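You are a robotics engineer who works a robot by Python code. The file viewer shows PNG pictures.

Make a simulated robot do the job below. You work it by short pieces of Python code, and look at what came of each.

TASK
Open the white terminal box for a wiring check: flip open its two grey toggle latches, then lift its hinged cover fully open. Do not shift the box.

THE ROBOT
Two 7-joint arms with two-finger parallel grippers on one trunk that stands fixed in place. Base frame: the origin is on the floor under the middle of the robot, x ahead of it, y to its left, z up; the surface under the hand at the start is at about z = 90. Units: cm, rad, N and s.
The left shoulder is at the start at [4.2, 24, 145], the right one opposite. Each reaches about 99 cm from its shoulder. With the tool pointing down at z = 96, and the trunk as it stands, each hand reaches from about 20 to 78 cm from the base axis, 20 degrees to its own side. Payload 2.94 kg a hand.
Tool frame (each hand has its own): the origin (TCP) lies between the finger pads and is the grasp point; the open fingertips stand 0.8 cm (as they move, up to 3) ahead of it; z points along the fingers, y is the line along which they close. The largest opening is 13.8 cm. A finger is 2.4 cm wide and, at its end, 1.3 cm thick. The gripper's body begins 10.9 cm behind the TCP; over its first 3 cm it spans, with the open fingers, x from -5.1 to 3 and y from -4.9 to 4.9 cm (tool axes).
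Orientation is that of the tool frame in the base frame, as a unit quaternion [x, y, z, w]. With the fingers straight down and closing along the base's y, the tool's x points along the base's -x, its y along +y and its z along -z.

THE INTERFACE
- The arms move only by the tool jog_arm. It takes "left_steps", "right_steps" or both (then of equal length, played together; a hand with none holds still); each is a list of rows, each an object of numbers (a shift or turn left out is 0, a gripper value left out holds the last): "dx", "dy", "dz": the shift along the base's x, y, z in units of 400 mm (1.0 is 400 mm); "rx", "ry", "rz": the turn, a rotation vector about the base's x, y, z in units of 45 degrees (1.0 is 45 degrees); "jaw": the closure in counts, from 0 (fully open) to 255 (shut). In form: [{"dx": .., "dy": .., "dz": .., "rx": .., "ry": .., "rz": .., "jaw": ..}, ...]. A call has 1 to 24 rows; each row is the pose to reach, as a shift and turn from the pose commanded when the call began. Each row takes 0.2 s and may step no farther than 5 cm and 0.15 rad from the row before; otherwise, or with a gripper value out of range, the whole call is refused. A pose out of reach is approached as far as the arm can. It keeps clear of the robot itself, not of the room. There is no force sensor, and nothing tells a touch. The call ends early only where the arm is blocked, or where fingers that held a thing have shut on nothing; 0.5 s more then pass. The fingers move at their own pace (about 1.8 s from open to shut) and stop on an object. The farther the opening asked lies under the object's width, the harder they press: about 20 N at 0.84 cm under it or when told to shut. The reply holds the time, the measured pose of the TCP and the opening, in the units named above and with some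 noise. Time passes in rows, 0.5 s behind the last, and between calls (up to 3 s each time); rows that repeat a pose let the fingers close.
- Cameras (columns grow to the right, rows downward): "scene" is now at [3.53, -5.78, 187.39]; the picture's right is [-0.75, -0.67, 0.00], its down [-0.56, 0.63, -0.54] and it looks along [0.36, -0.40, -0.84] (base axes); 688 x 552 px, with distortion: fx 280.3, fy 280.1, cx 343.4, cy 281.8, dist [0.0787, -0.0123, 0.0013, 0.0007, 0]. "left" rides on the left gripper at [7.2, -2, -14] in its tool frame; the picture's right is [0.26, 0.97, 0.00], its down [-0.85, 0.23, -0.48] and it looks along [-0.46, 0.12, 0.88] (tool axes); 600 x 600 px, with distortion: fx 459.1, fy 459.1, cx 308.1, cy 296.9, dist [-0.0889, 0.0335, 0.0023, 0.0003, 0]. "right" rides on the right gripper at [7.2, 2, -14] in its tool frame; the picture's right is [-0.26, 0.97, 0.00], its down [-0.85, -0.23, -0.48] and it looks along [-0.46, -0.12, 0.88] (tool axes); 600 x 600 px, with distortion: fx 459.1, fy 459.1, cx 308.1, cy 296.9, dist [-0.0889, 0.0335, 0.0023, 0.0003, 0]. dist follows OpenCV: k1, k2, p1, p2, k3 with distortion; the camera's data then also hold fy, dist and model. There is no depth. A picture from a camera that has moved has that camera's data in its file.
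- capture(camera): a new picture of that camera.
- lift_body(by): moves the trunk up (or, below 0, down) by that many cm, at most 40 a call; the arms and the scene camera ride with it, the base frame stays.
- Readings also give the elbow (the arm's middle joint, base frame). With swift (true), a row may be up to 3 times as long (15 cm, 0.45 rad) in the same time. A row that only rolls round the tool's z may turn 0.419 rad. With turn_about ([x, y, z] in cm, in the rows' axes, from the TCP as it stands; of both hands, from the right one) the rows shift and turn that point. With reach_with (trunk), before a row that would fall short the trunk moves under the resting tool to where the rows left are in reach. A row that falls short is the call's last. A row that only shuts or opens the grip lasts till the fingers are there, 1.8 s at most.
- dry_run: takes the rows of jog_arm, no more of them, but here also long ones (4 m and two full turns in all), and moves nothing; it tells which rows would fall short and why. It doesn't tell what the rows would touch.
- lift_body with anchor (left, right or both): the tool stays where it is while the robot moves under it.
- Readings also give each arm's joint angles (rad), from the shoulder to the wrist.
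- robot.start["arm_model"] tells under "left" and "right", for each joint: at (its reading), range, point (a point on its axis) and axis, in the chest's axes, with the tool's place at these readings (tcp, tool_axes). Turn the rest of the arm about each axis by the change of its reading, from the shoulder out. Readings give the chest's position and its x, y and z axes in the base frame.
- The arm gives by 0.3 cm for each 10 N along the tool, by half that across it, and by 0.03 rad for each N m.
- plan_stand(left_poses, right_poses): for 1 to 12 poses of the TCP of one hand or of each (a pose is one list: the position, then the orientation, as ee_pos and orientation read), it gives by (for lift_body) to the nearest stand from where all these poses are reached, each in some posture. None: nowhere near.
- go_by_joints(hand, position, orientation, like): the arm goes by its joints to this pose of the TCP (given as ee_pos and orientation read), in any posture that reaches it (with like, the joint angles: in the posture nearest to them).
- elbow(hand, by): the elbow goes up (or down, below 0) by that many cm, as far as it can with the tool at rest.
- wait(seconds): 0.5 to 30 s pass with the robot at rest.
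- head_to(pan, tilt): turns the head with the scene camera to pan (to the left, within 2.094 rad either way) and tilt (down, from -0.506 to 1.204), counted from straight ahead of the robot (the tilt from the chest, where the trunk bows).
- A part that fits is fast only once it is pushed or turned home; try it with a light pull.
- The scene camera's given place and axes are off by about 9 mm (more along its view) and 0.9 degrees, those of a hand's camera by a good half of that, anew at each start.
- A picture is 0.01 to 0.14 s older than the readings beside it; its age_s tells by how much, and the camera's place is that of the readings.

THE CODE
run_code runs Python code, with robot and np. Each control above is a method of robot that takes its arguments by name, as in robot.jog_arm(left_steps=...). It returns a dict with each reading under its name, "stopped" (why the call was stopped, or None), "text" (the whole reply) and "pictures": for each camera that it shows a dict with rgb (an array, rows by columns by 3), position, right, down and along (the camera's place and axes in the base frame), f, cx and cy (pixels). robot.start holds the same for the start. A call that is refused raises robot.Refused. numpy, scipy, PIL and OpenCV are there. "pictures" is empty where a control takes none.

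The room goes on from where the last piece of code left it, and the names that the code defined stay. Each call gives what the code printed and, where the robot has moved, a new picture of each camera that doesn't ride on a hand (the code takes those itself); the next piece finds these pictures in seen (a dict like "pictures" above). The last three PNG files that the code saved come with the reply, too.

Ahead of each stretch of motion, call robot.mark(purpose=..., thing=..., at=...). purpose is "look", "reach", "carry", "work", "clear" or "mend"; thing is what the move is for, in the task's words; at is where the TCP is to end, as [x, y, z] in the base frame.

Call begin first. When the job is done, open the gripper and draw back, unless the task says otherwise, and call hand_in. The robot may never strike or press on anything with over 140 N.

Request:
begin()

```text
The code runs in /workdir/runs/start0.
t: 0.0
left_ee_pos: [50.88, -4.93, 144.83]
left_orientation: [-0.001, 1.0, 0.001, 0.0]
left_grip_width: 13.79
left_joint angles: [1.92, 0.576, -1.08, 1.548, 1.979, -1.833, 1.482]
left_elbow: [38.55, 26.89, 160.13]
right_ee_pos: [18.4, -65.89, 146.4]
right_orientation: [0.001, 1.0, 0.0, 0.0]
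right_grip_width: 13.8
right_joint angles: [2.21, 0.642, 1.407, 1.89, 0.841, 1.576, 0.949]
right_elbow: [31.62, -32.47, 169.85]
trunk travel left (down, up): [-59.3, 14.2]
chest position: [0.2, -0.04, 142.15]
chest axes: [[1.0, 0.0, -0.0051], [0.0, 1.0, 0.0003], [0.0051, -0.0003, 1.0]]
head pan, tilt: [-0.843, 0.997]
at 0 s; pictures: scene
```

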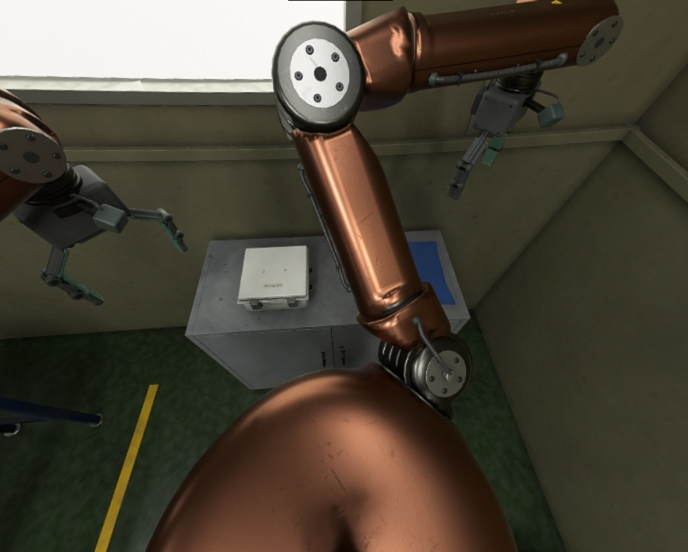

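```python
from PIL import Image
import cv2, json
print(robot.start.keys())
print(robot.start['arm_model'])
P={}
for c in ['scene','left','right']:
    r=robot.capture(camera=c)
    P[c]=r['pictures'][c]
    print({k:v for k,v in P[c].items() if k!='rgb'})
Image.fromarray(P['scene']['rgb']).crop((200,215,360,335)).resize((1280,960),Image.BICUBIC).save('s.png')
Image.fromarray(P['left']['rgb']).save('l.png')
Image.fromarray(P['right']['rgb']).save('r.png')
```

```text
dict_keys(['stopped', 'text', 't', 'left_ee_pos', 'left_orientation', 'left_grip_width', 'left_joint angles', 'left_elbow', 'right_ee_pos', 'right_orientation', 'right_grip_width', 'right_joint angles', 'right_elbow', 'trunk travel left (down, up)', 'chest position', 'chest axes', 'head pan, tilt', 'pictures', 'arm_model'])
{'left': {'at': [1.91951, 0.57631, -1.08053, 1.54776, 1.98008, -1.83207, 1.48126], 'range': [[-1.15192, 2.96706], [-0.40143, 2.56563], [-2.56563, 2.56563], [0.03491, 2.51327], [-2.86234, 2.86234], [-2.00713, 2.00713], [-3.00197, 3.00197]], 'point': [[1.96, 17.54, 0.01], [4.02, 24.07, 2.81], [14.17, 25.9, 7.24], [38.07, 27.13, 18.38], [41.88, 17.09, 22.49], [50.43, -4.92, 28.63], [50.46, -4.93, 23.13]], 'axis': [[0.0001, -0.9554, -0.2952], [-0.3419, -0.2775, 0.8979], [-0.9041, -0.1637, -0.3948], [0.4224, -0.201, -0.8839], [-0.0862, 0.9618, -0.2599], [-0.9959, -0.0906, -0.0051], [-0.0053, 0.0012, 1.0]], 'slides': [False, False, False, False, False, False, False], 'tcp': [50.57, -4.95, 2.93], 'tool_axes': [[-1.0, -0.0012, -0.0053], [-0.0012, 1.0, -0.0012], [0.0053, -0.0012, -1.0]]}, 'right': {'at': [2.20924, 0.64193, 1.40604, 1.89019, 0.84055, 1.57533, 0.94894], 'range': [[-1.15192, 2.96706], [-0.40143, 2.56563], [-2.56563, 2.56563], [0.03491, 2.51327], [-2.86234, 2.86234], [-2.00713, 2.00713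], [-3.00197, 3.00197]], 'point': [[1.96, -17.45, 0.02], [3.72, -23.81, 3.35], [12.21, -25.54, 10.49], [30.88, -32.46, 27.83], [26.35, -42.82, 29.98], [17.99, -65.73, 30.05], [18.02, -65.74, 24.55]], 'axis': [[-0.0001, -0.9552, 0.2958], [0.5962, -0.2375, -0.7669], [0.7563, -0.1542, 0.6358], [0.544, -0.3916, -0.7421], [-0.5825, -0.8129, 0.002], [0.8129, -0.5825, 0.0044], [0.0051, -0.0004, -1.0]], 'slides': [False, False, False, False, False, False, False], 'tcp': [18.12, -65.75, 4.35], 'tool_axes': [[-1.0, -0.0001, -0.0051], [-0.0001, 1.0, -0.0004], [0.0051, -0.0004, -1.0]]}}
{'position': array([  3.53,  -5.78, 187.39]), 'right': array([-0.7466, -0.6653,  0.    ]), 'down': array([-0.559 ,  0.6274, -0.5421]), 'along': array([ 0.3607, -0.4048, -0.8403]), 'f': 280.3, 'cx': 343.4, 'cy': 281.8, 'fy': 280.1, 'dist': array([ 0.0787, -0.0123,  0.0013,  0.0007,  0.    ]), 'model': 'radial', 'age_s': 0.022}
{'position': array([ 43.59,  -7.03, 158.85]), 'right': array([-2.633e-01,  9.647e-01, -4.000e-04]), 'down': array([0.8495, 0.2322, 0.4737]), 'along': array([ 0.4571,  0.1244, -0.8807]), 'f': 459.1, 'cx': 308.1, 'cy': 296.9, 'fy': 459.1, 'dist': array([-0.0889,  0.0335,  0.0023,  0.0003,  0.    ]), 'model': 'radial', 'age_s': 0.048}
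{'position': array([ 11.22, -63.83, 160.3 ]), 'right': array([ 0.2629,  0.9648, -0.0011]), 'down': array([ 0.8486, -0.2307,  0.476 ]), 'along': array([ 0.4591, -0.1261, -0.8794]), 'f': 459.1, 'cx': 308.1, 'cy': 296.9, 'fy': 459.1, 'dist': array([-0.0889,  0.0335,  0.0023,  0.0003,  0.    ]), 'model': 'radial', 'age_s': 0.036}
at 0 s; pictures: s.png, l.png, r.png
```

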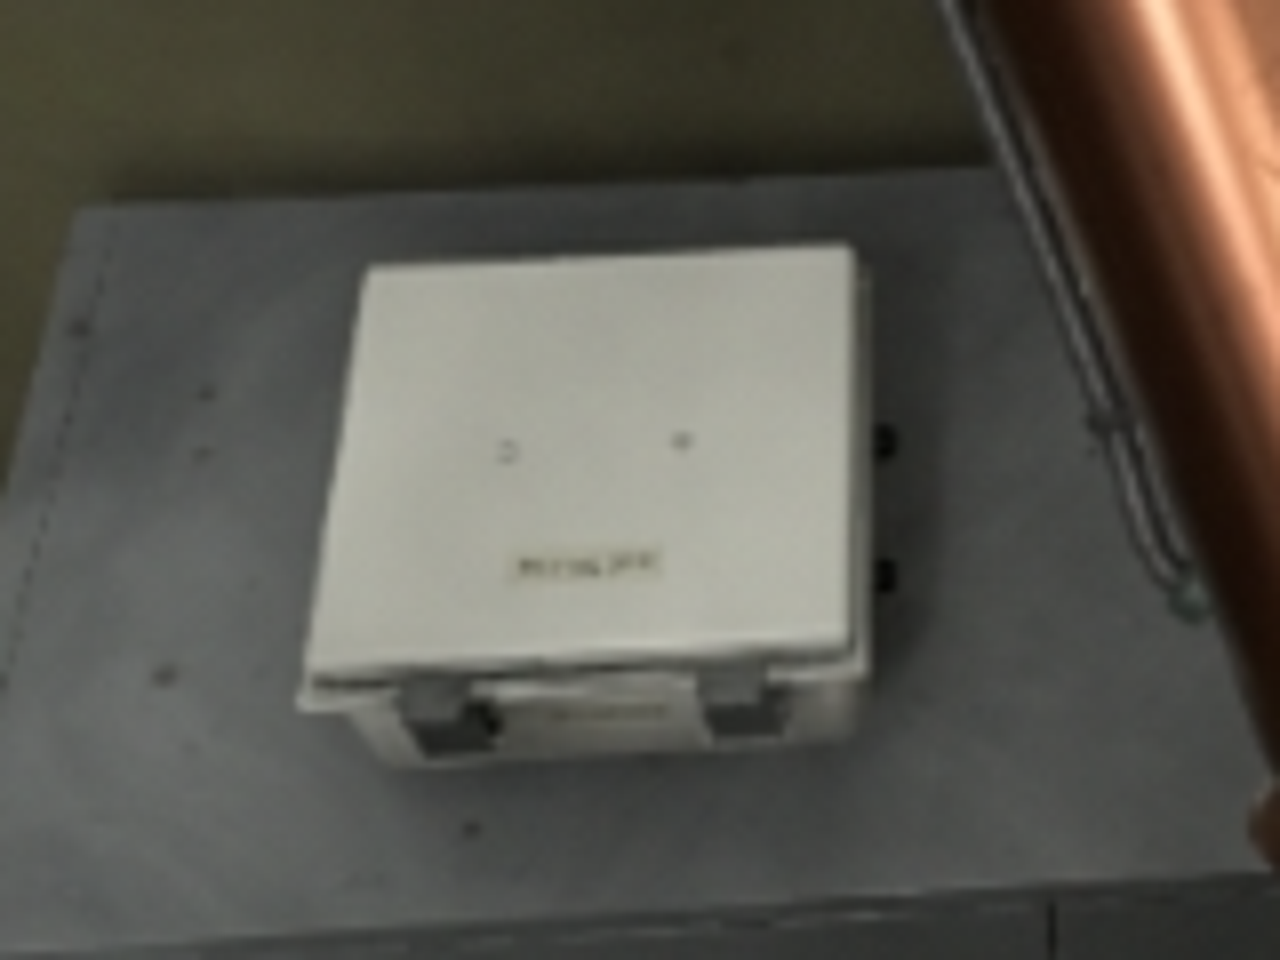

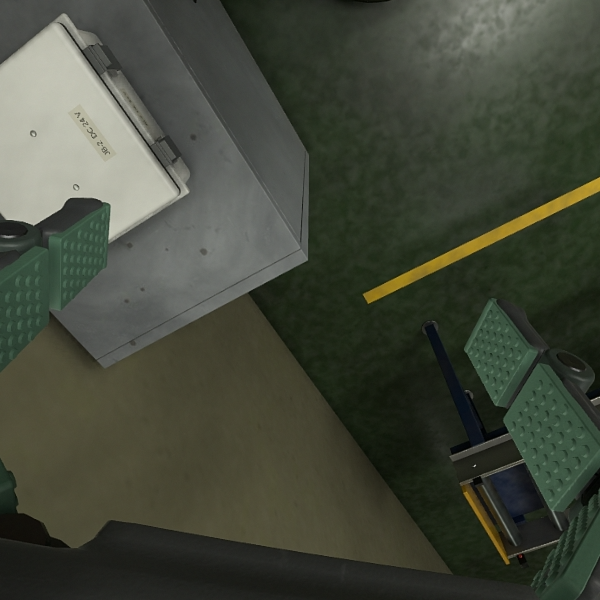

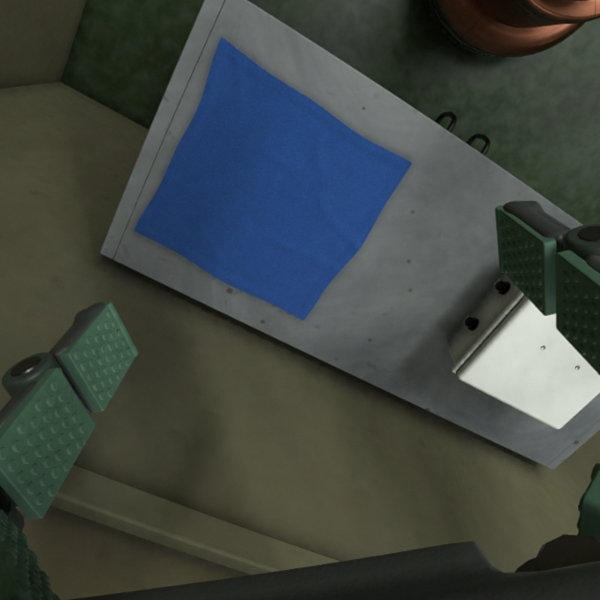

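```python
from scipy.spatial.transform import Rotation as Rot
np.set_printoptions(precision=2,suppress=True)
def Kof(p): return np.array([[p['f'],0,p['cx']],[0,p['fy'],p['cy']],[0,0,1.]])
def Rof(p): return np.array([p['right'],p['down'],p['along']])
def ray(p,uv):
    n=cv2.undistortPointsIter(np.array([[uv]],float),Kof(p),np.array(p['dist']),None,None,(3,100,1e-9))[0,0]
    d=Rof(p).T@np.array([n[0],n[1],1]); return np.array(p['position'],float),d/np.linalg.norm(d)
def proj(p,X):
    X=np.atleast_2d(X).astype(float)
    c=(X-p['position'])@Rof(p).T
    return cv2.projectPoints(c,np.zeros(3),np.zeros(3),Kof(p),np.array(p['dist']))[0][:,0]
def atz(p,uv,z):
    o,d=ray(p,uv); return o+d*(z-o[2])/d[2]
def tri(obs):
    A=np.zeros((3,3));b=np.zeros(3);rs=[]
    for p,uv in obs:
        o,d=ray(p,uv);M=np.eye(3)-np.outer(d,d);A+=M;b+=M@o;rs.append((o,M))
    X=np.linalg.solve(A,b); return X,np.array([np.linalg.norm(M@(X-o)) for o,M in rs])
from PIL import ImageDraw
def zoom(p,box,name,s=6,grid=20,gain=1.0,pts=None):
    a=p['rgb'].astype(float)
    a=(255*(a/255)**(1/gain)).clip(0,255).astype(np.uint8)
    im=Image.fromarray(a).crop(box).resize(((box[2]-box[0])*s,(box[3]-box[1])*s),Image.BICUBIC)
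    d=ImageDraw.Draw(im)
    for x in range((box[0]//grid+1)*grid,box[2],grid):
        X=(x-box[0]+.5)*s; d.line([X,0,X,8],fill='yellow'); d.text((X+2,8),str(x),fill='yellow')
        for y in range((box[1]//grid+1)*grid,box[3],grid):
            Y=(y-box[1]+.5)*s; d.point([X,Y],fill='red')
    for y in range((box[1]//grid+1)*grid,box[3],grid):
        Y=(y-box[1]+.5)*s; d.line([0,Y,8,Y],fill='yellow'); d.text((10,Y-4),str(y),fill='yellow')
    if pts is not None:
        for u,v in proj(p,pts):
            X=(u-box[0]+.5)*s;Y=(v-box[1]+.5)*s; d.ellipse([X-3,Y-3,X+3,Y+3],outline='red')
    im.save(name)
zoom(P['left'],(0,0,220,250),'l.png',5)
zoom(P['right'],(430,260,600,480),'r.png',5)
zoom(P['scene'],(170,220,340,350),'s.png',7)
```

```text
at 0 s; pictures: l.png, r.png, s.png
```

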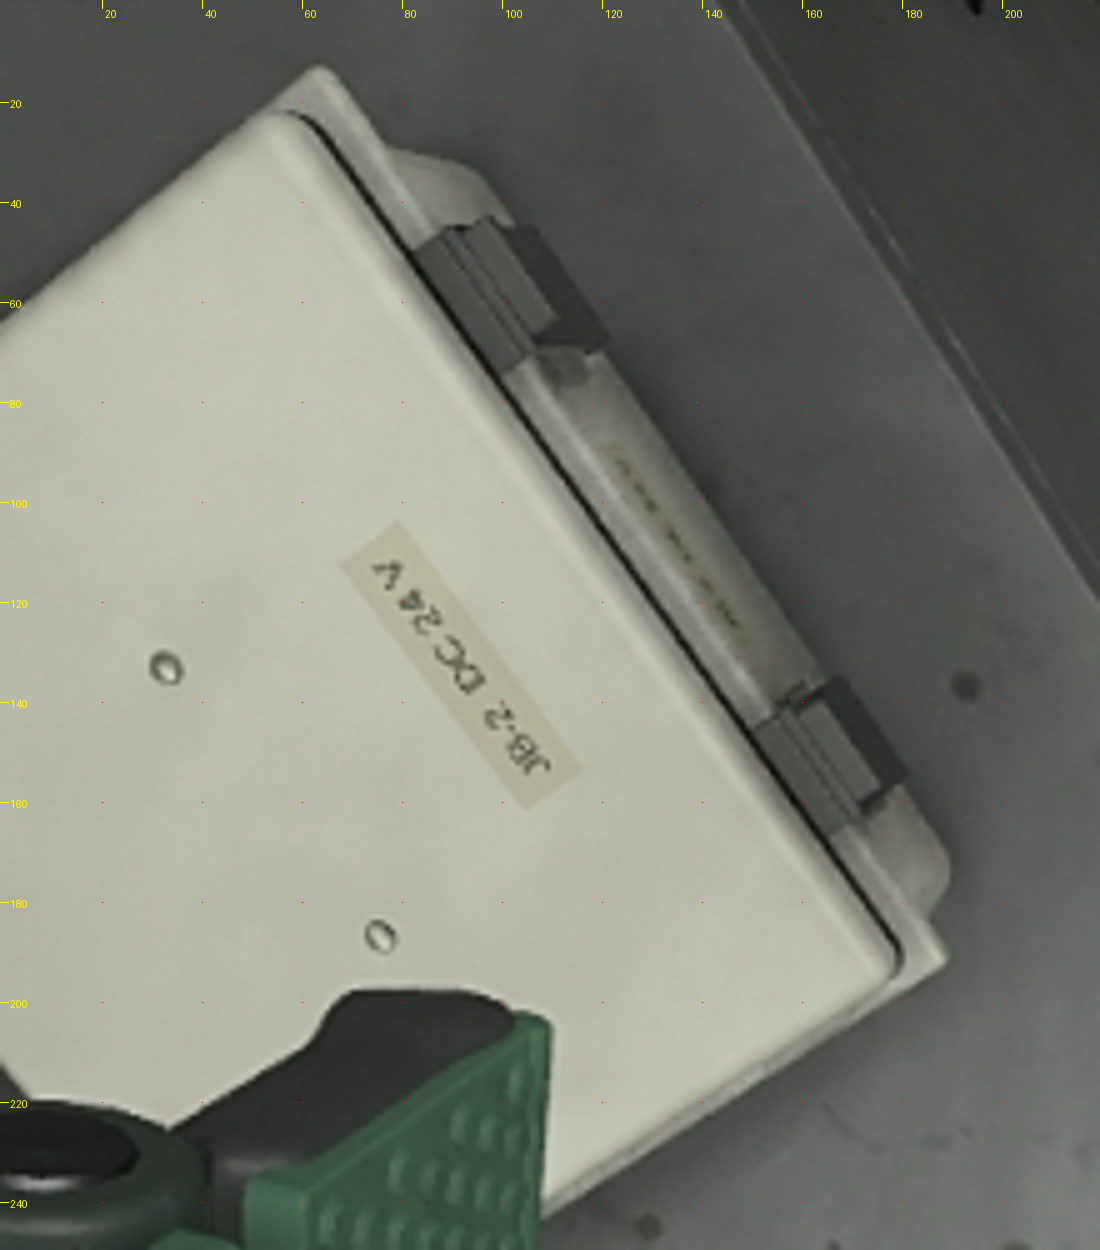

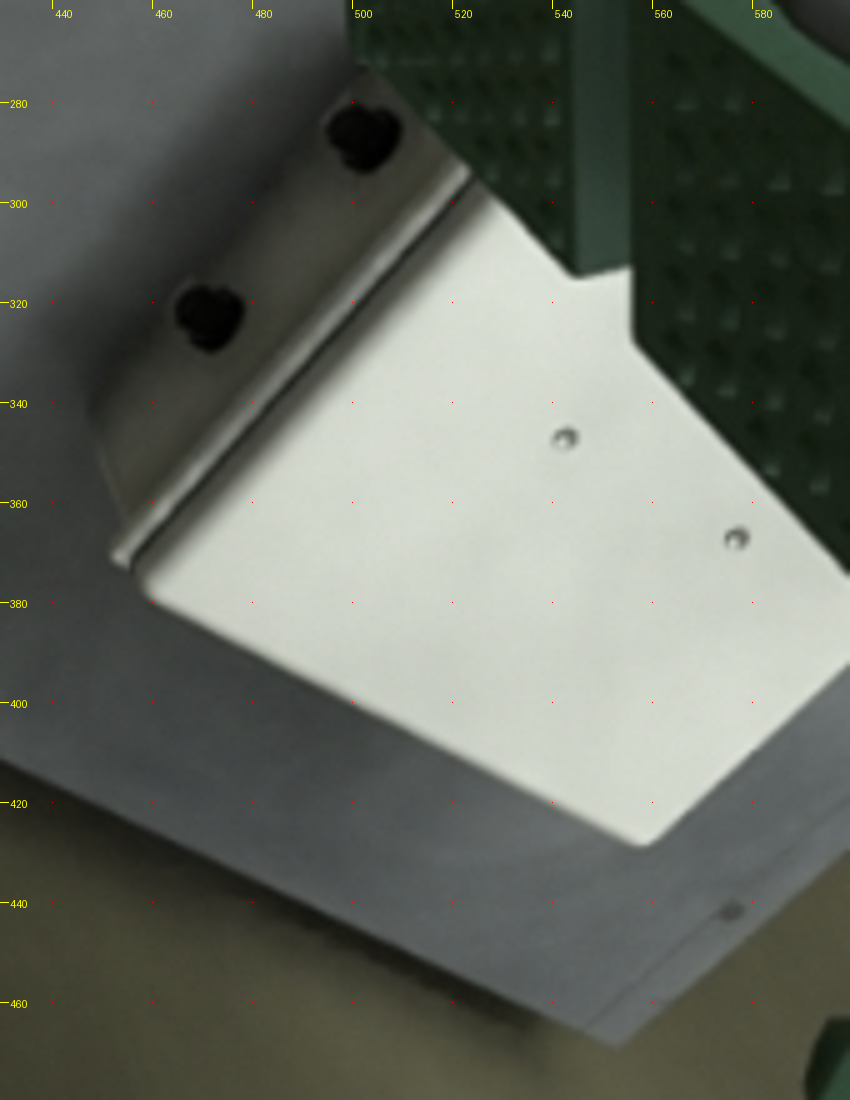

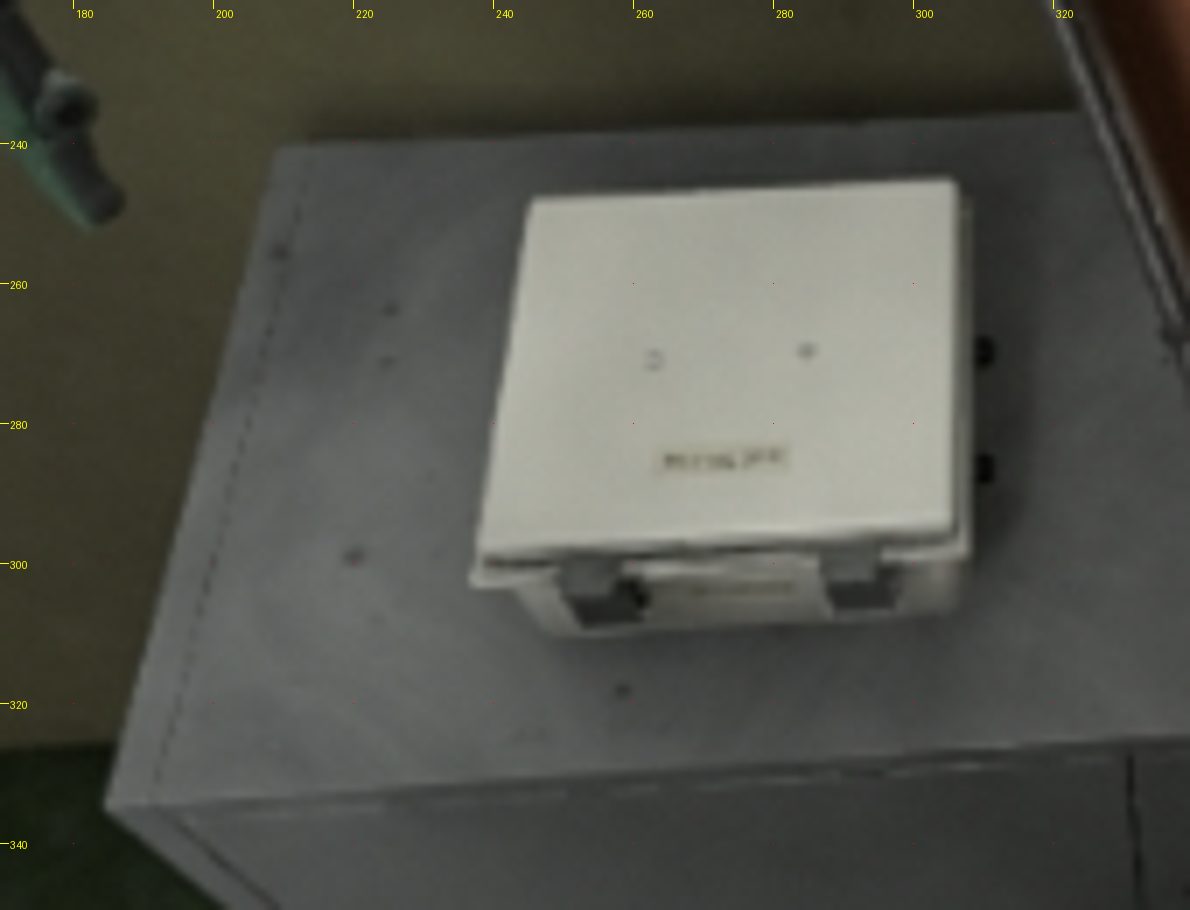

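```python
S,L,R=P['scene'],P['left'],P['right']
def z2(box,s,x,y): return (box[0]+x/s-.5, box[1]+y/s-.5)
zl=lambda x,y:z2((0,0),5,x,y); zr=lambda x,y:z2((430,260),5,x,y); zs=lambda x,y:z2((170,220),7,x,y)
O={'dotL':[(S,zs(654,359)),(L,zl(381,936)),(R,zr(737,538))],
'dotR':[(S,zs(807,350)),(L,zl(166,668)),(R,zr(565,438))],
'lidBL':[(S,zs(532,199)),(R,zr(645,848))],
'lidBR':[(S,zs(955,180)),(R,zr(150,597))],
'flangeFL':[(S,zs(470,584)),(L,zl(947,962))],
'flangeFR':[(S,zs(970,555)),(L,zl(321,65))],
'flangeBR':[(S,zs(972,202)),(R,zr(112,556))],
'tabFL':[(S,zs(105,805)),(L,(307,260))],
'tabBL':[(S,zs(278,148)),(L,(104,367)),(R,zr(620,1045))],
'spot':[(S,zs(353,556)),(L,(203.5,251.5))],
'spot2':[(S,zs(622,690)),(L,zl(966,686))],
'spot3':[(S,zs(280,252)),(L,(133,342.5)),(R,zr(732,910))],
'latL_bot_l':[(S,zs(578,627)),(L,zl(909,775))],
'latR_bot_r':[(S,zs(893,607)),(L,zl(535,226))],
'latR_bot_l':[(S,zs(835,610)),(L,zl(612,340))],
}
T={}
for k,o in O.items():
    T[k],e=tri(o); print(k,T[k],e)
print(tri(O['dotL'][1:]),tri(O['dotR'][1:]),tri(O['spot3'][1:]))
```

```text
dotL [ 66.78 -32.18 100.17] [0.92 0.75 0.56]
dotR [ 61.02 -37.92 100.28] [0.84 0.67 0.49]
lidBL [ 82.86 -34.66  98.16] [0.28 0.28]
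lidBR [ 65.36 -51.83  98.53] [0.23 0.23]
flangeFL [ 62.66 -17.01 101.01] [0.7 0.7]
flangeFR [ 45.84 -34.57 100.12] [0.5 0.5]
flangeBR [ 65.02 -52.51  96.3 ] [0.31 0.31]
tabFL [72.82  1.5  90.2 ] [0.81 0.81]
tabBL [106.63 -30.69  88.14] [1.17 1.04 0.74]
spot [ 74.15 -14.88  93.03] [0.66 0.66]
spot2 [ 57.65 -19.46  91.88] [0.66 0.66]
spot3 [ 99.31 -25.68  88.01] [1.04 0.97 0.69]
latL_bot_l [ 59.16 -19.52  97.15] [0.67 0.67]
latR_bot_r [ 48.31 -30.91  96.52] [0.49 0.49]
latR_bot_l [ 50.48 -28.82  96.4 ] [0.48 0.48]
(array([ 66.37, -32.69, 100.58]), array([0.38, 0.38])) (array([ 60.68, -38.37, 100.62]), array([0.32, 0.32])) (array([ 98.42, -26.28,  88.77]), array([0.56, 0.56]))
at 0 s; pictures: none, as the robot has not moved
```

```python
vv=T['flangeFL']-T['flangeFR']; vv[2]=0; vv/=np.linalg.norm(vv)
v2=T['lidBL']-T['lidBR']; v2[2]=0; v2/=np.linalg.norm(v2)
print(np.degrees(np.arctan2(vv[1],vv[0])),np.degrees(np.arctan2(v2[1],v2[0])))
yaw=np.radians(-44.5)
B=Rot.from_euler('z',yaw).as_matrix()   # columns u,v,z
toB=lambda X:np.asarray(X,float)@B
toW=lambda X:np.asarray(X,float)@B.T
for k in T: print(k,toB(T[k]))
print('table front',toB(atz(S,zs(1180,738),90)),toB(atz(S,zs(105,805),90)),toB(atz(L,(145,0),90)),toB(atz(L,(307,260),90)),toB(atz(R,(250,0),90)),toB(atz(R,(580,222),90)))
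print('table back',toB(atz(R,(100,255),90)),toB(atz(R,zr(620,1045),90)),toB(atz(L,(104,367),90)))
R0=np.diag([-1.,1,-1])
def ori(pitch,yw=0,roll=0):
    # pitch: fingers tilted from straight down toward +u; yw: about z; roll: about tool z
    return B@Rot.from_euler('z',yw,degrees=True).as_matrix()@Rot.from_euler('y',-pitch,degrees=True).as_matrix()@R0@Rot.from_euler('z',roll,degrees=True).as_matrix()
last=robot.start
cmd={h:(np.array(last[h+'_ee_pos'],float),Rot.from_quat(last[h+'_orientation']).as_matrix()) for h in ['left','right']}
def rows_of(h,poses,jaws=None):
    p0,Q0=cmd[h]; rows=[]
    for i,(p,Q) in enumerate(poses):
        d=(np.array(p)-p0)/40; r=Rot.from_matrix(Q@Q0.T).as_rotvec()/(np.pi/4)
        row=dict(dx=float(d[0]),dy=float(d[1]),dz=float(d[2]),rx=float(r[0]),ry=float(r[1]),rz=float(r[2]))
        if jaws is not None and jaws[i] is not None: row['jaw']=float(jaws[i])
        rows.append(row)
    return rows
def slerp(Q0,Q1,s): return Rot.from_rotvec(s*Rot.from_matrix(Q1@Q0.T).as_rotvec()).as_matrix()@Q0
def line(a,b,n,ease=True):
    out=[]
    for i in range(1,n+1):
        s=i/n
        if ease: s=0.5*s+0.5*(3*s*s-2*s**3)
        out.append((a[0]+(b[0]-a[0])*s,slerp(a[1],b[1],s)))
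    return out
def campose(h,p,Q):
    sg=1 if h=='right' else -1
    c=dict(P[h]); Q0=Rot.from_quat(robot.start[h+'_orientation']).as_matrix()
    c['position']=p+Q@np.array([7.2,2*sg,-14])
    for k in ['right','down','along']: c[k]=Q@Q0.T@P[h][k]
    return c
AM=robot.start['arm_model']
def fk(h,q,st=None):
    st=st or last; m=AM[h]; Rr=np.eye(3); t=np.zeros(3); pts=[]
    for i in range(7):
        a=np.array(m['axis'][i]); a=a/np.linalg.norm(a); pt=np.array(m['point'][i]); pts.append(Rr@pt+t)
        Ri=Rot.from_rotvec(a*(q[i]-m['at'][i])).as_matrix()
        t=t+Rr@(pt-Ri@pt); Rr=Rr@Ri
    C=np.array(st['chest axes']).T; c=np.array(st['chest position'])
    return C@(Rr@np.array(m['tcp'])+t)+c, C@Rr@np.array(m['tool_axes']).T, np.array(pts)@C.T+c
print(fk('right',last['right_joint angles']))
g=(toW([49,3,110]),ori(25,25))
c=campose('right',*g); print(toB(c['position']),proj(c,[T['latR_bot_r'],T['latL_bot_l'],T['flangeFR'],T['flangeBR']]))
print(robot.dry_run(right_steps=rows_of('right',line(cmd['right'],g,16)))['text'])
```

```text
46.24822578362799 44.45195786289849
dotL [ 70.19  23.85 100.17]
dotR [ 70.1   15.72 100.28]
lidBL [83.4  33.36 98.16]
lidBR [82.95  8.84 98.53]
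flangeFL [ 56.61  31.79 101.01]
flangeFR [ 56.93   7.48 100.12]
flangeBR [83.18  8.12 96.3 ]
tabFL [50.88 52.11 90.2 ]
tabBL [97.56 52.85 88.14]
spot [63.31 41.36 93.03]
spot2 [54.76 26.53 91.88]
spot3 [88.83 51.29 88.01]
latL_bot_l [55.88 27.54 97.15]
latR_bot_r [56.12 11.82 96.52]
latR_bot_l [56.2  14.83 96.4 ]
table front [50.17 -2.54 90.  ] [50.53 52.91 90.  ] [50.89  8.67 90.  ] [51.4  51.52 90.  ] [ 50.63 -47.78  90.  ] [51.82 12.98 90.  ]
table back [ 96.13 -53.76  90.  ] [97.26 50.98 90.  ] [95.63 51.05 90.  ]
(array([ 18.4 , -65.78, 146.38]), array([[-1., -0.,  0.],
       [-0.,  1.,  0.],
       [-0.,  0., -1.]]), array([[  2.16, -17.49, 142.15],
       [  3.94, -23.85, 145.48],
       [ 12.46, -25.58, 152.58],
       [ 31.21, -32.51, 169.83],
       [ 26.69, -42.87, 171.99],
       [ 18.36, -65.79, 172.08],
       [ 18.37, -65.79, 166.58]]))
[ 36.88  -0.45 119.65] [[391.09 208.39]
 [582.84 229.42]
 [335.33 250.85]
 [280.17 387.33]]
right hand would fall short: row 8, 9, 10, 11, 12, 13, 14, 15, 16 (row 8: joint 1, 4 at its end (1 is at the shoulder); short by 1.6 cm and 0.017 rad; another posture of the arm reaches the last pose; with reach_with the robot looks for a place from which the rows are in reach)
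at 0 s; pictures: scene
```

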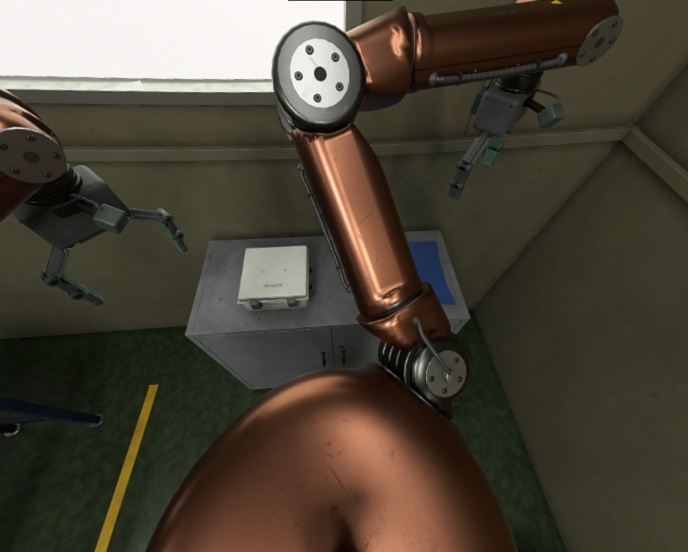

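```python
g=(toW([48,25,108]),ori(40,-5))
c=campose('left',*g); print(toB(c['position']),proj(c,[T['latR_bot_r'],T['latL_bot_l'],T['flangeFR'],T['flangeFL']]))
print(robot.dry_run(left_steps=rows_of('left',line(cmd['left'],g,14)))['text'])
for g2 in [(toW([53,26,100]),ori(20)),(toW([52,13,98]),ori(60)),(toW([50,26,97]),ori(85)),(toW([52,13,100]),ori(0))]:
    print(robot.dry_run(left_steps=rows_of('left',line(cmd['left'],g,14)+line(g,g2,8)))['text'])
```

```text
[ 33.37  24.27 114.1 ] [[114.5  130.68]
 [366.63 188.69]
 [ 27.48 172.59]
 [426.22 264.85]]
every row is in reach
every row is in reach
every row is in reach
every row is in reach
every row is in reach
at 0 s; pictures: scene
```

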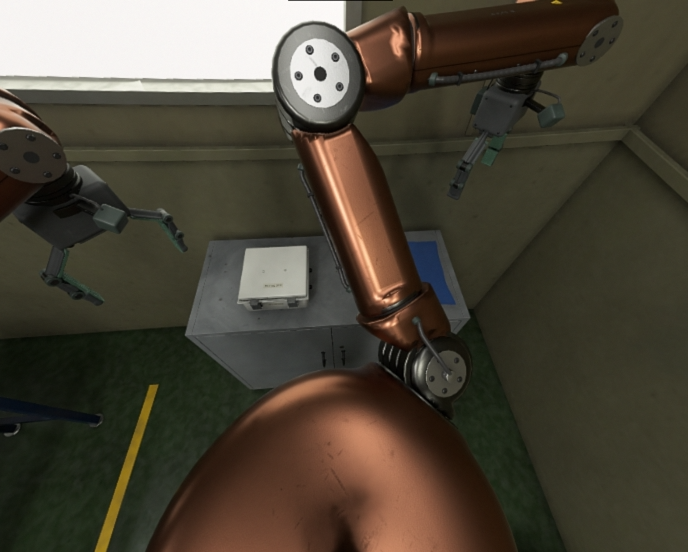

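```python
def status(r):
    for h in ['left','right']:
        p=np.array(r[h+'_ee_pos']);Q=Rot.from_quat(r[h+'_orientation']).as_matrix()
        print(h,'B',toB(p),'err',toB(p-cmd[h][0]),'rot err',np.degrees(toB(Rot.from_matrix(Q@cmd[h][1].T).as_rotvec())),'w',r[h+'_grip_width'],'q',r[h+'_joint angles'])
    print('stopped',r['stopped'],'t',r['t'],'chest',r['chest position'])
def move(left=None,right=None,lj=None,rj=None,**kw):
    global last
    a={}
    if left: a['left_steps']=rows_of('left',left,lj)
    if right: a['right_steps']=rows_of('right',right,rj)
    r=robot.jog_arm(**a,**kw); last=r
    if left: cmd['left']=left[-1]
    if right: cmd['right']=right[-1]
    status(r)
    if r['stopped']: print(r['text'])
    return r
def cap(c,n=4):
    ps=[robot.capture(camera=c)['pictures'][c] for i in range(n)]
    p=dict(ps[-1]); p['rgb']=np.mean([q['rgb'] for q in ps],0).round().astype(np.uint8)
    for k in ['position','right','down','along']: p[k]=np.mean([q[k] for q in ps],0)
    return p
robot.mark(purpose='reach',thing='left grey toggle latch',at=list(map(float,g[0])))
r=move(left=line(cmd['left'],g,14),lj=[150]*14)
L1=cap('left')
zoom(L1,(0,0,600,600),'l.png',2,50,1.3)
zoom(L1,(290,130,470,310),'l2.png',6,20,1.5)
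zoom(L1,(10,80,210,260),'l3.png',6,20,1.5)
```

```text
left B [ 48.1   24.86 108.06] err [ 0.1  -0.14  0.06] rot err [ 0.06 -0.04 -0.06] w 5.67 q [1.269, 0.496, -1.604, 1.958, 0.525, -0.946, 1.208]
right B [ 59.3  -34.11 146.4 ] err [-0.01 -0.01  0.  ] rot err [0. 0. 0.] w 13.8 q [2.21, 0.642, 1.407, 1.89, 0.84, 1.576, 0.949]
stopped None t 3.5 chest [0.19, -0.05, 142.15]
at 4 s; pictures: scene, l.png, l2.png, l3.png
```

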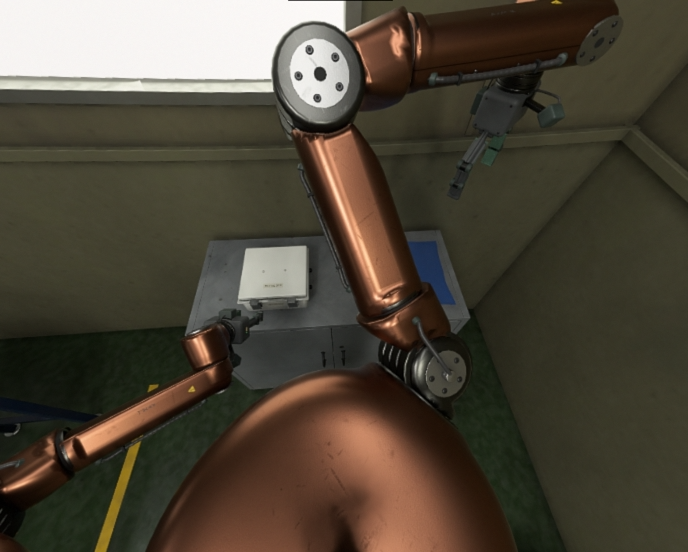

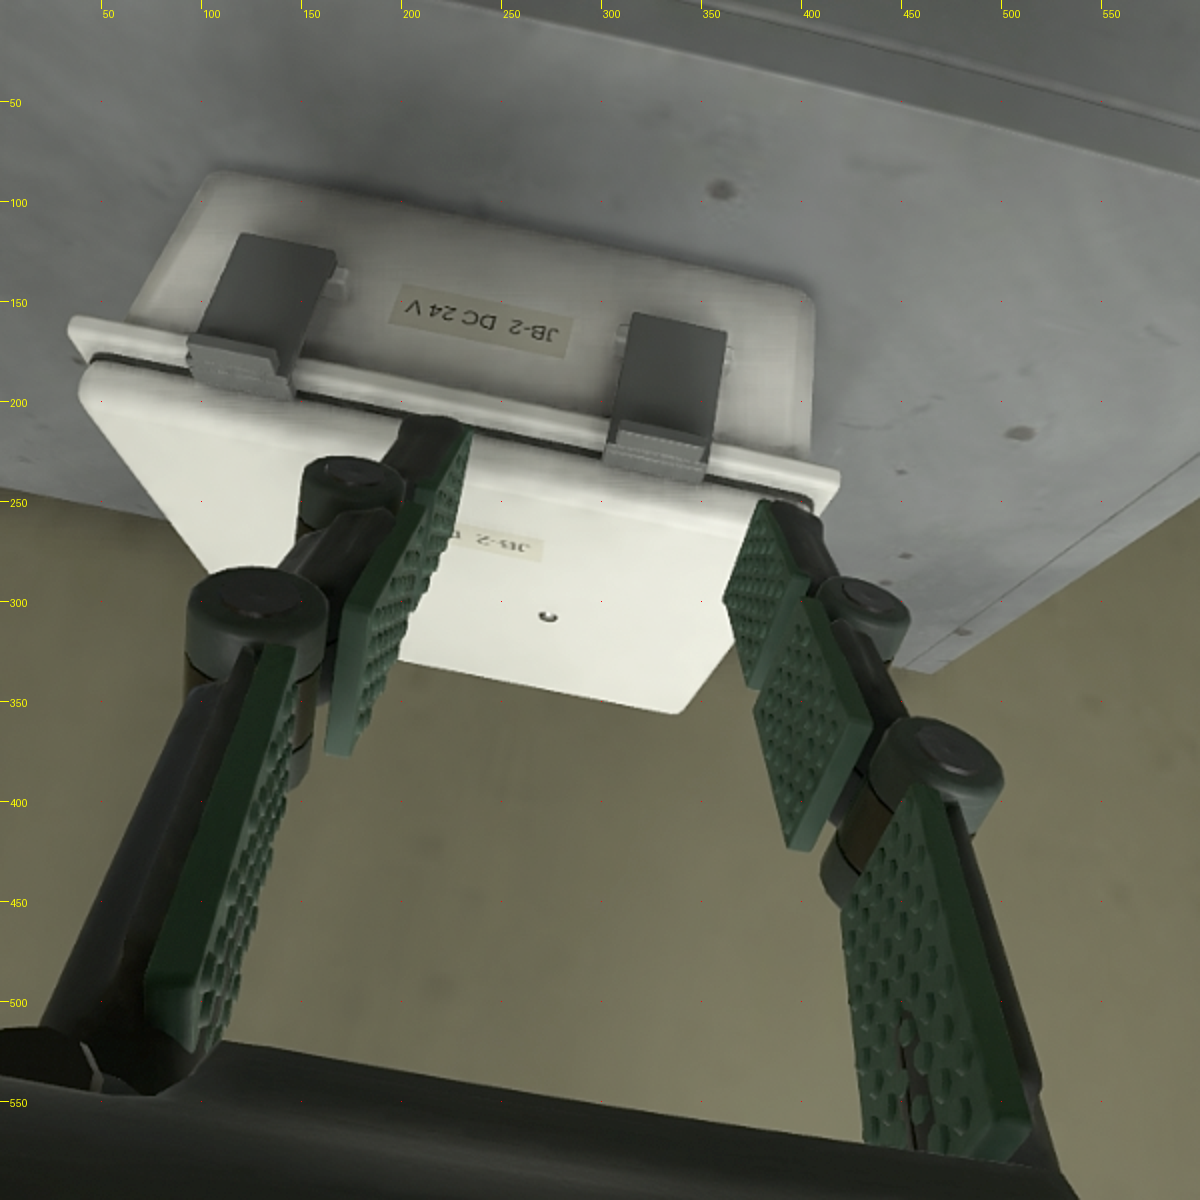

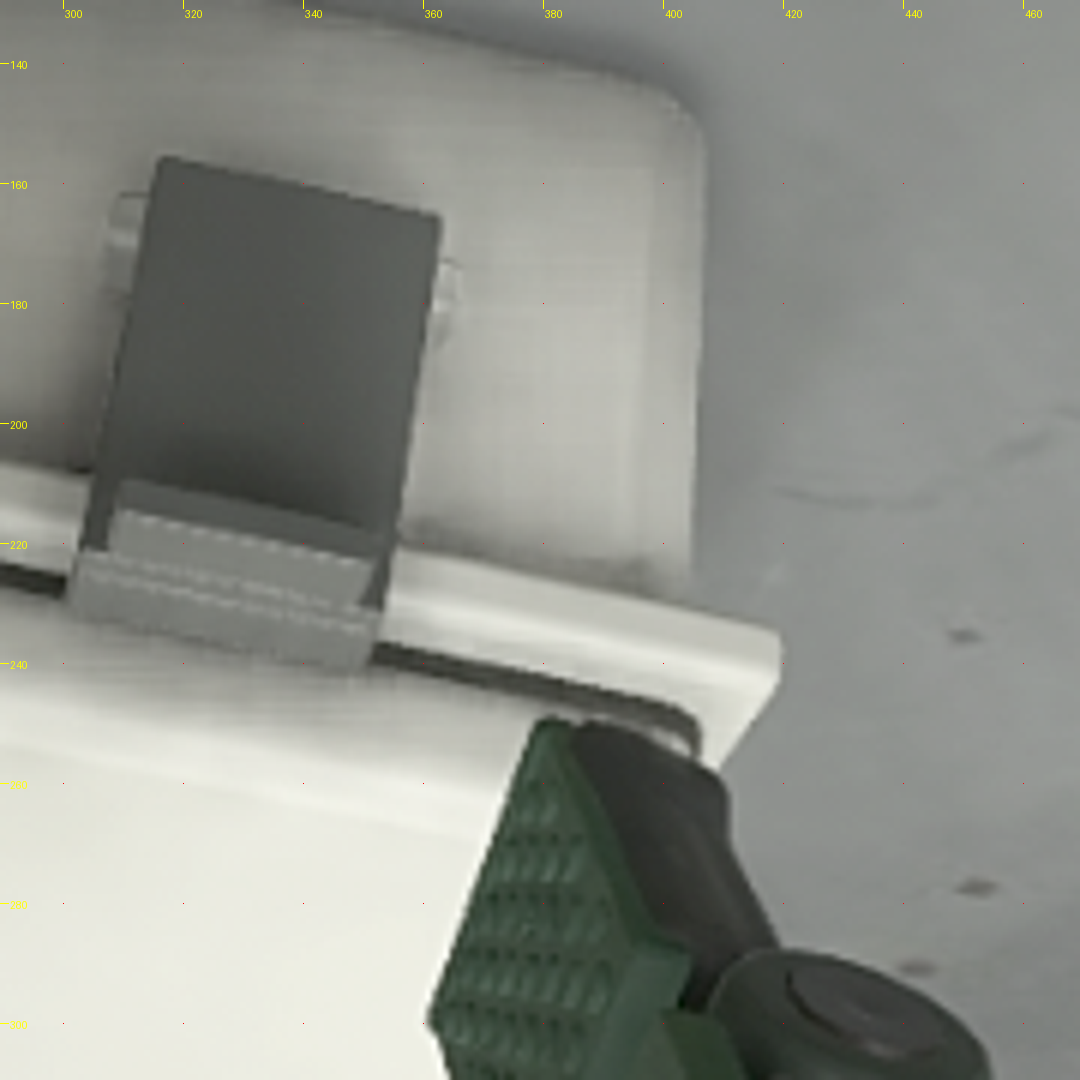

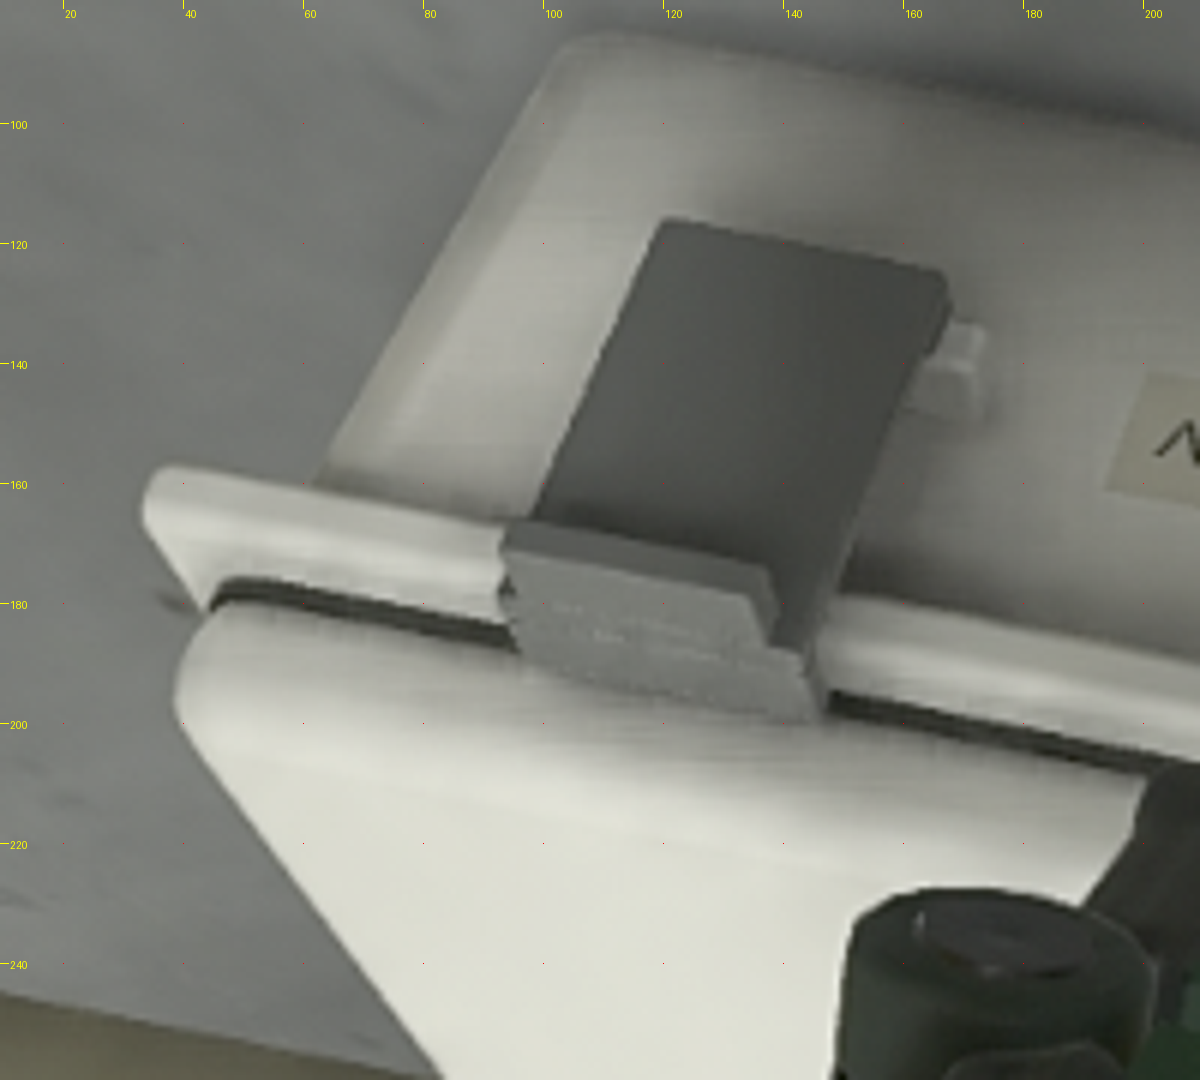

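```python
za=lambda x,y:z2((290,130),6,x,y); zb=lambda x,y:z2((10,80),6,x,y); zf=lambda x,y:z2((0,0),2,x,y)
O2={
'dotL':[(L,zl(381,936)),(L1,zf(548,617))],
'flangeFL_top':[(L,zl(944,963)),(L1,za(782,678))],
'flangeFR_top':[(L,zl(316,65)),(L1,zb(142,510))],
'spot':[(L,(203.5,251.5)),(L1,zf(1020,433))],
'spot2':[(L,zl(966,686)),(L1,zf(722,190))],
'spot3':[(L,(133,342.5)),(L1,zf(963,632))],
'spot4':[(L,zl(649,1226)),(L1,za(964,636))],
'tabBL':[(L,(104,367)),(L1,zf(932,674))],
'latL_bot_l':[(L,zl(909,775)),(L1,za(441,215))],
'latL_bot_r':[(L,zl(840,676)),(L1,za(160,155))],
'latR_bot_r':[(L,zl(535,226)),(L1,zb(662,217))],
'latR_bot_l':[(L,zl(612,340)),(L1,zb(943,270))],
'tabL_l':[(L,zl(880,788)),(L1,za(372,564))],
'tabL_r':[(L,zl(817,698)),(L1,za(118,511))],
'tabR_l':[(L,zl(558,319)),(L1,zb(748,598))],
'tabR_r':[(L,zl(488,219)),(L1,zb(499,548))],
'hookL_l':[(L,zl(828,838)),(L1,za(365,668))],
'hookL_r':[(L,zl(750,733)),(L1,za(70,612))],
'hookR_l':[(L,zl(503,373)),(L1,zb(820,722))],
'labTL':[(L,zl(526,809)),(L1,zf(540,563))],
'labBL':[(L,zl(583,769)),(L1,zf(544,538))],
}
T2={}
for k,o in O2.items():
    T2[k],e=tri(o); print(k,toB(T2[k]),e)
print(toB(L1['position']),toB(L['position']))
zoom(L,(130,120,200,200),'l.png',14,10,1.4)
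zoom(L,(50,5,130,85),'l2.png',14,10,1.4)
zoom(L1,(140,190,470,440),'l3.png',4,20,1.8)
```

```text
dotL [ 69.67  23.2  100.85] [0.07 0.07]
flangeFL_top [58.1  31.69 98.81] [0.08 0.08]
flangeFR_top [58.02  6.82 98.85] [0.09 0.09]
spot [65.25 41.77 89.77] [0.01 0.01]
spot2 [55.91 26.24 89.8 ] [0.07 0.07]
spot3 [87.19 49.67 89.77] [0.02 0.02]
spot4 [74.79 37.21 87.91] [2.75 2.75]
tabBL [95.73 51.23 89.82] [0.13 0.13]
latL_bot_l [57.38 27.31 94.39] [0.05 0.05]
latL_bot_r [57.41 24.17 94.37] [0.06 0.06]
latR_bot_r [57.3  11.14 94.41] [0.07 0.07]
latR_bot_l [57.34 14.27 94.37] [0.05 0.05]
tabL_l [56.54 27.04 99.47] [0.05 0.05]
tabL_r [56.55 24.45 99.46] [0.09 0.09]
tabR_l [56.44 14.07 99.52] [0. 0.]
tabR_r [56.46 11.53 99.48] [0.01 0.01]
hookL_l [58.47 27.36 99.52] [0.05 0.05]
hookL_r [58.54 24.21 99.54] [0.06 0.06]
hookR_l [58.34 14.36 99.62] [0.07 0.07]
labTL [ 64.15  22.69 100.87] [0.04 0.04]
labBL [ 62.3   22.71 100.71] [0.06 0.06]
[ 33.43  24.3  114.04] [ 36.02  25.54 158.85]
at 4 s; pictures: l.png, l2.png, l3.png
```

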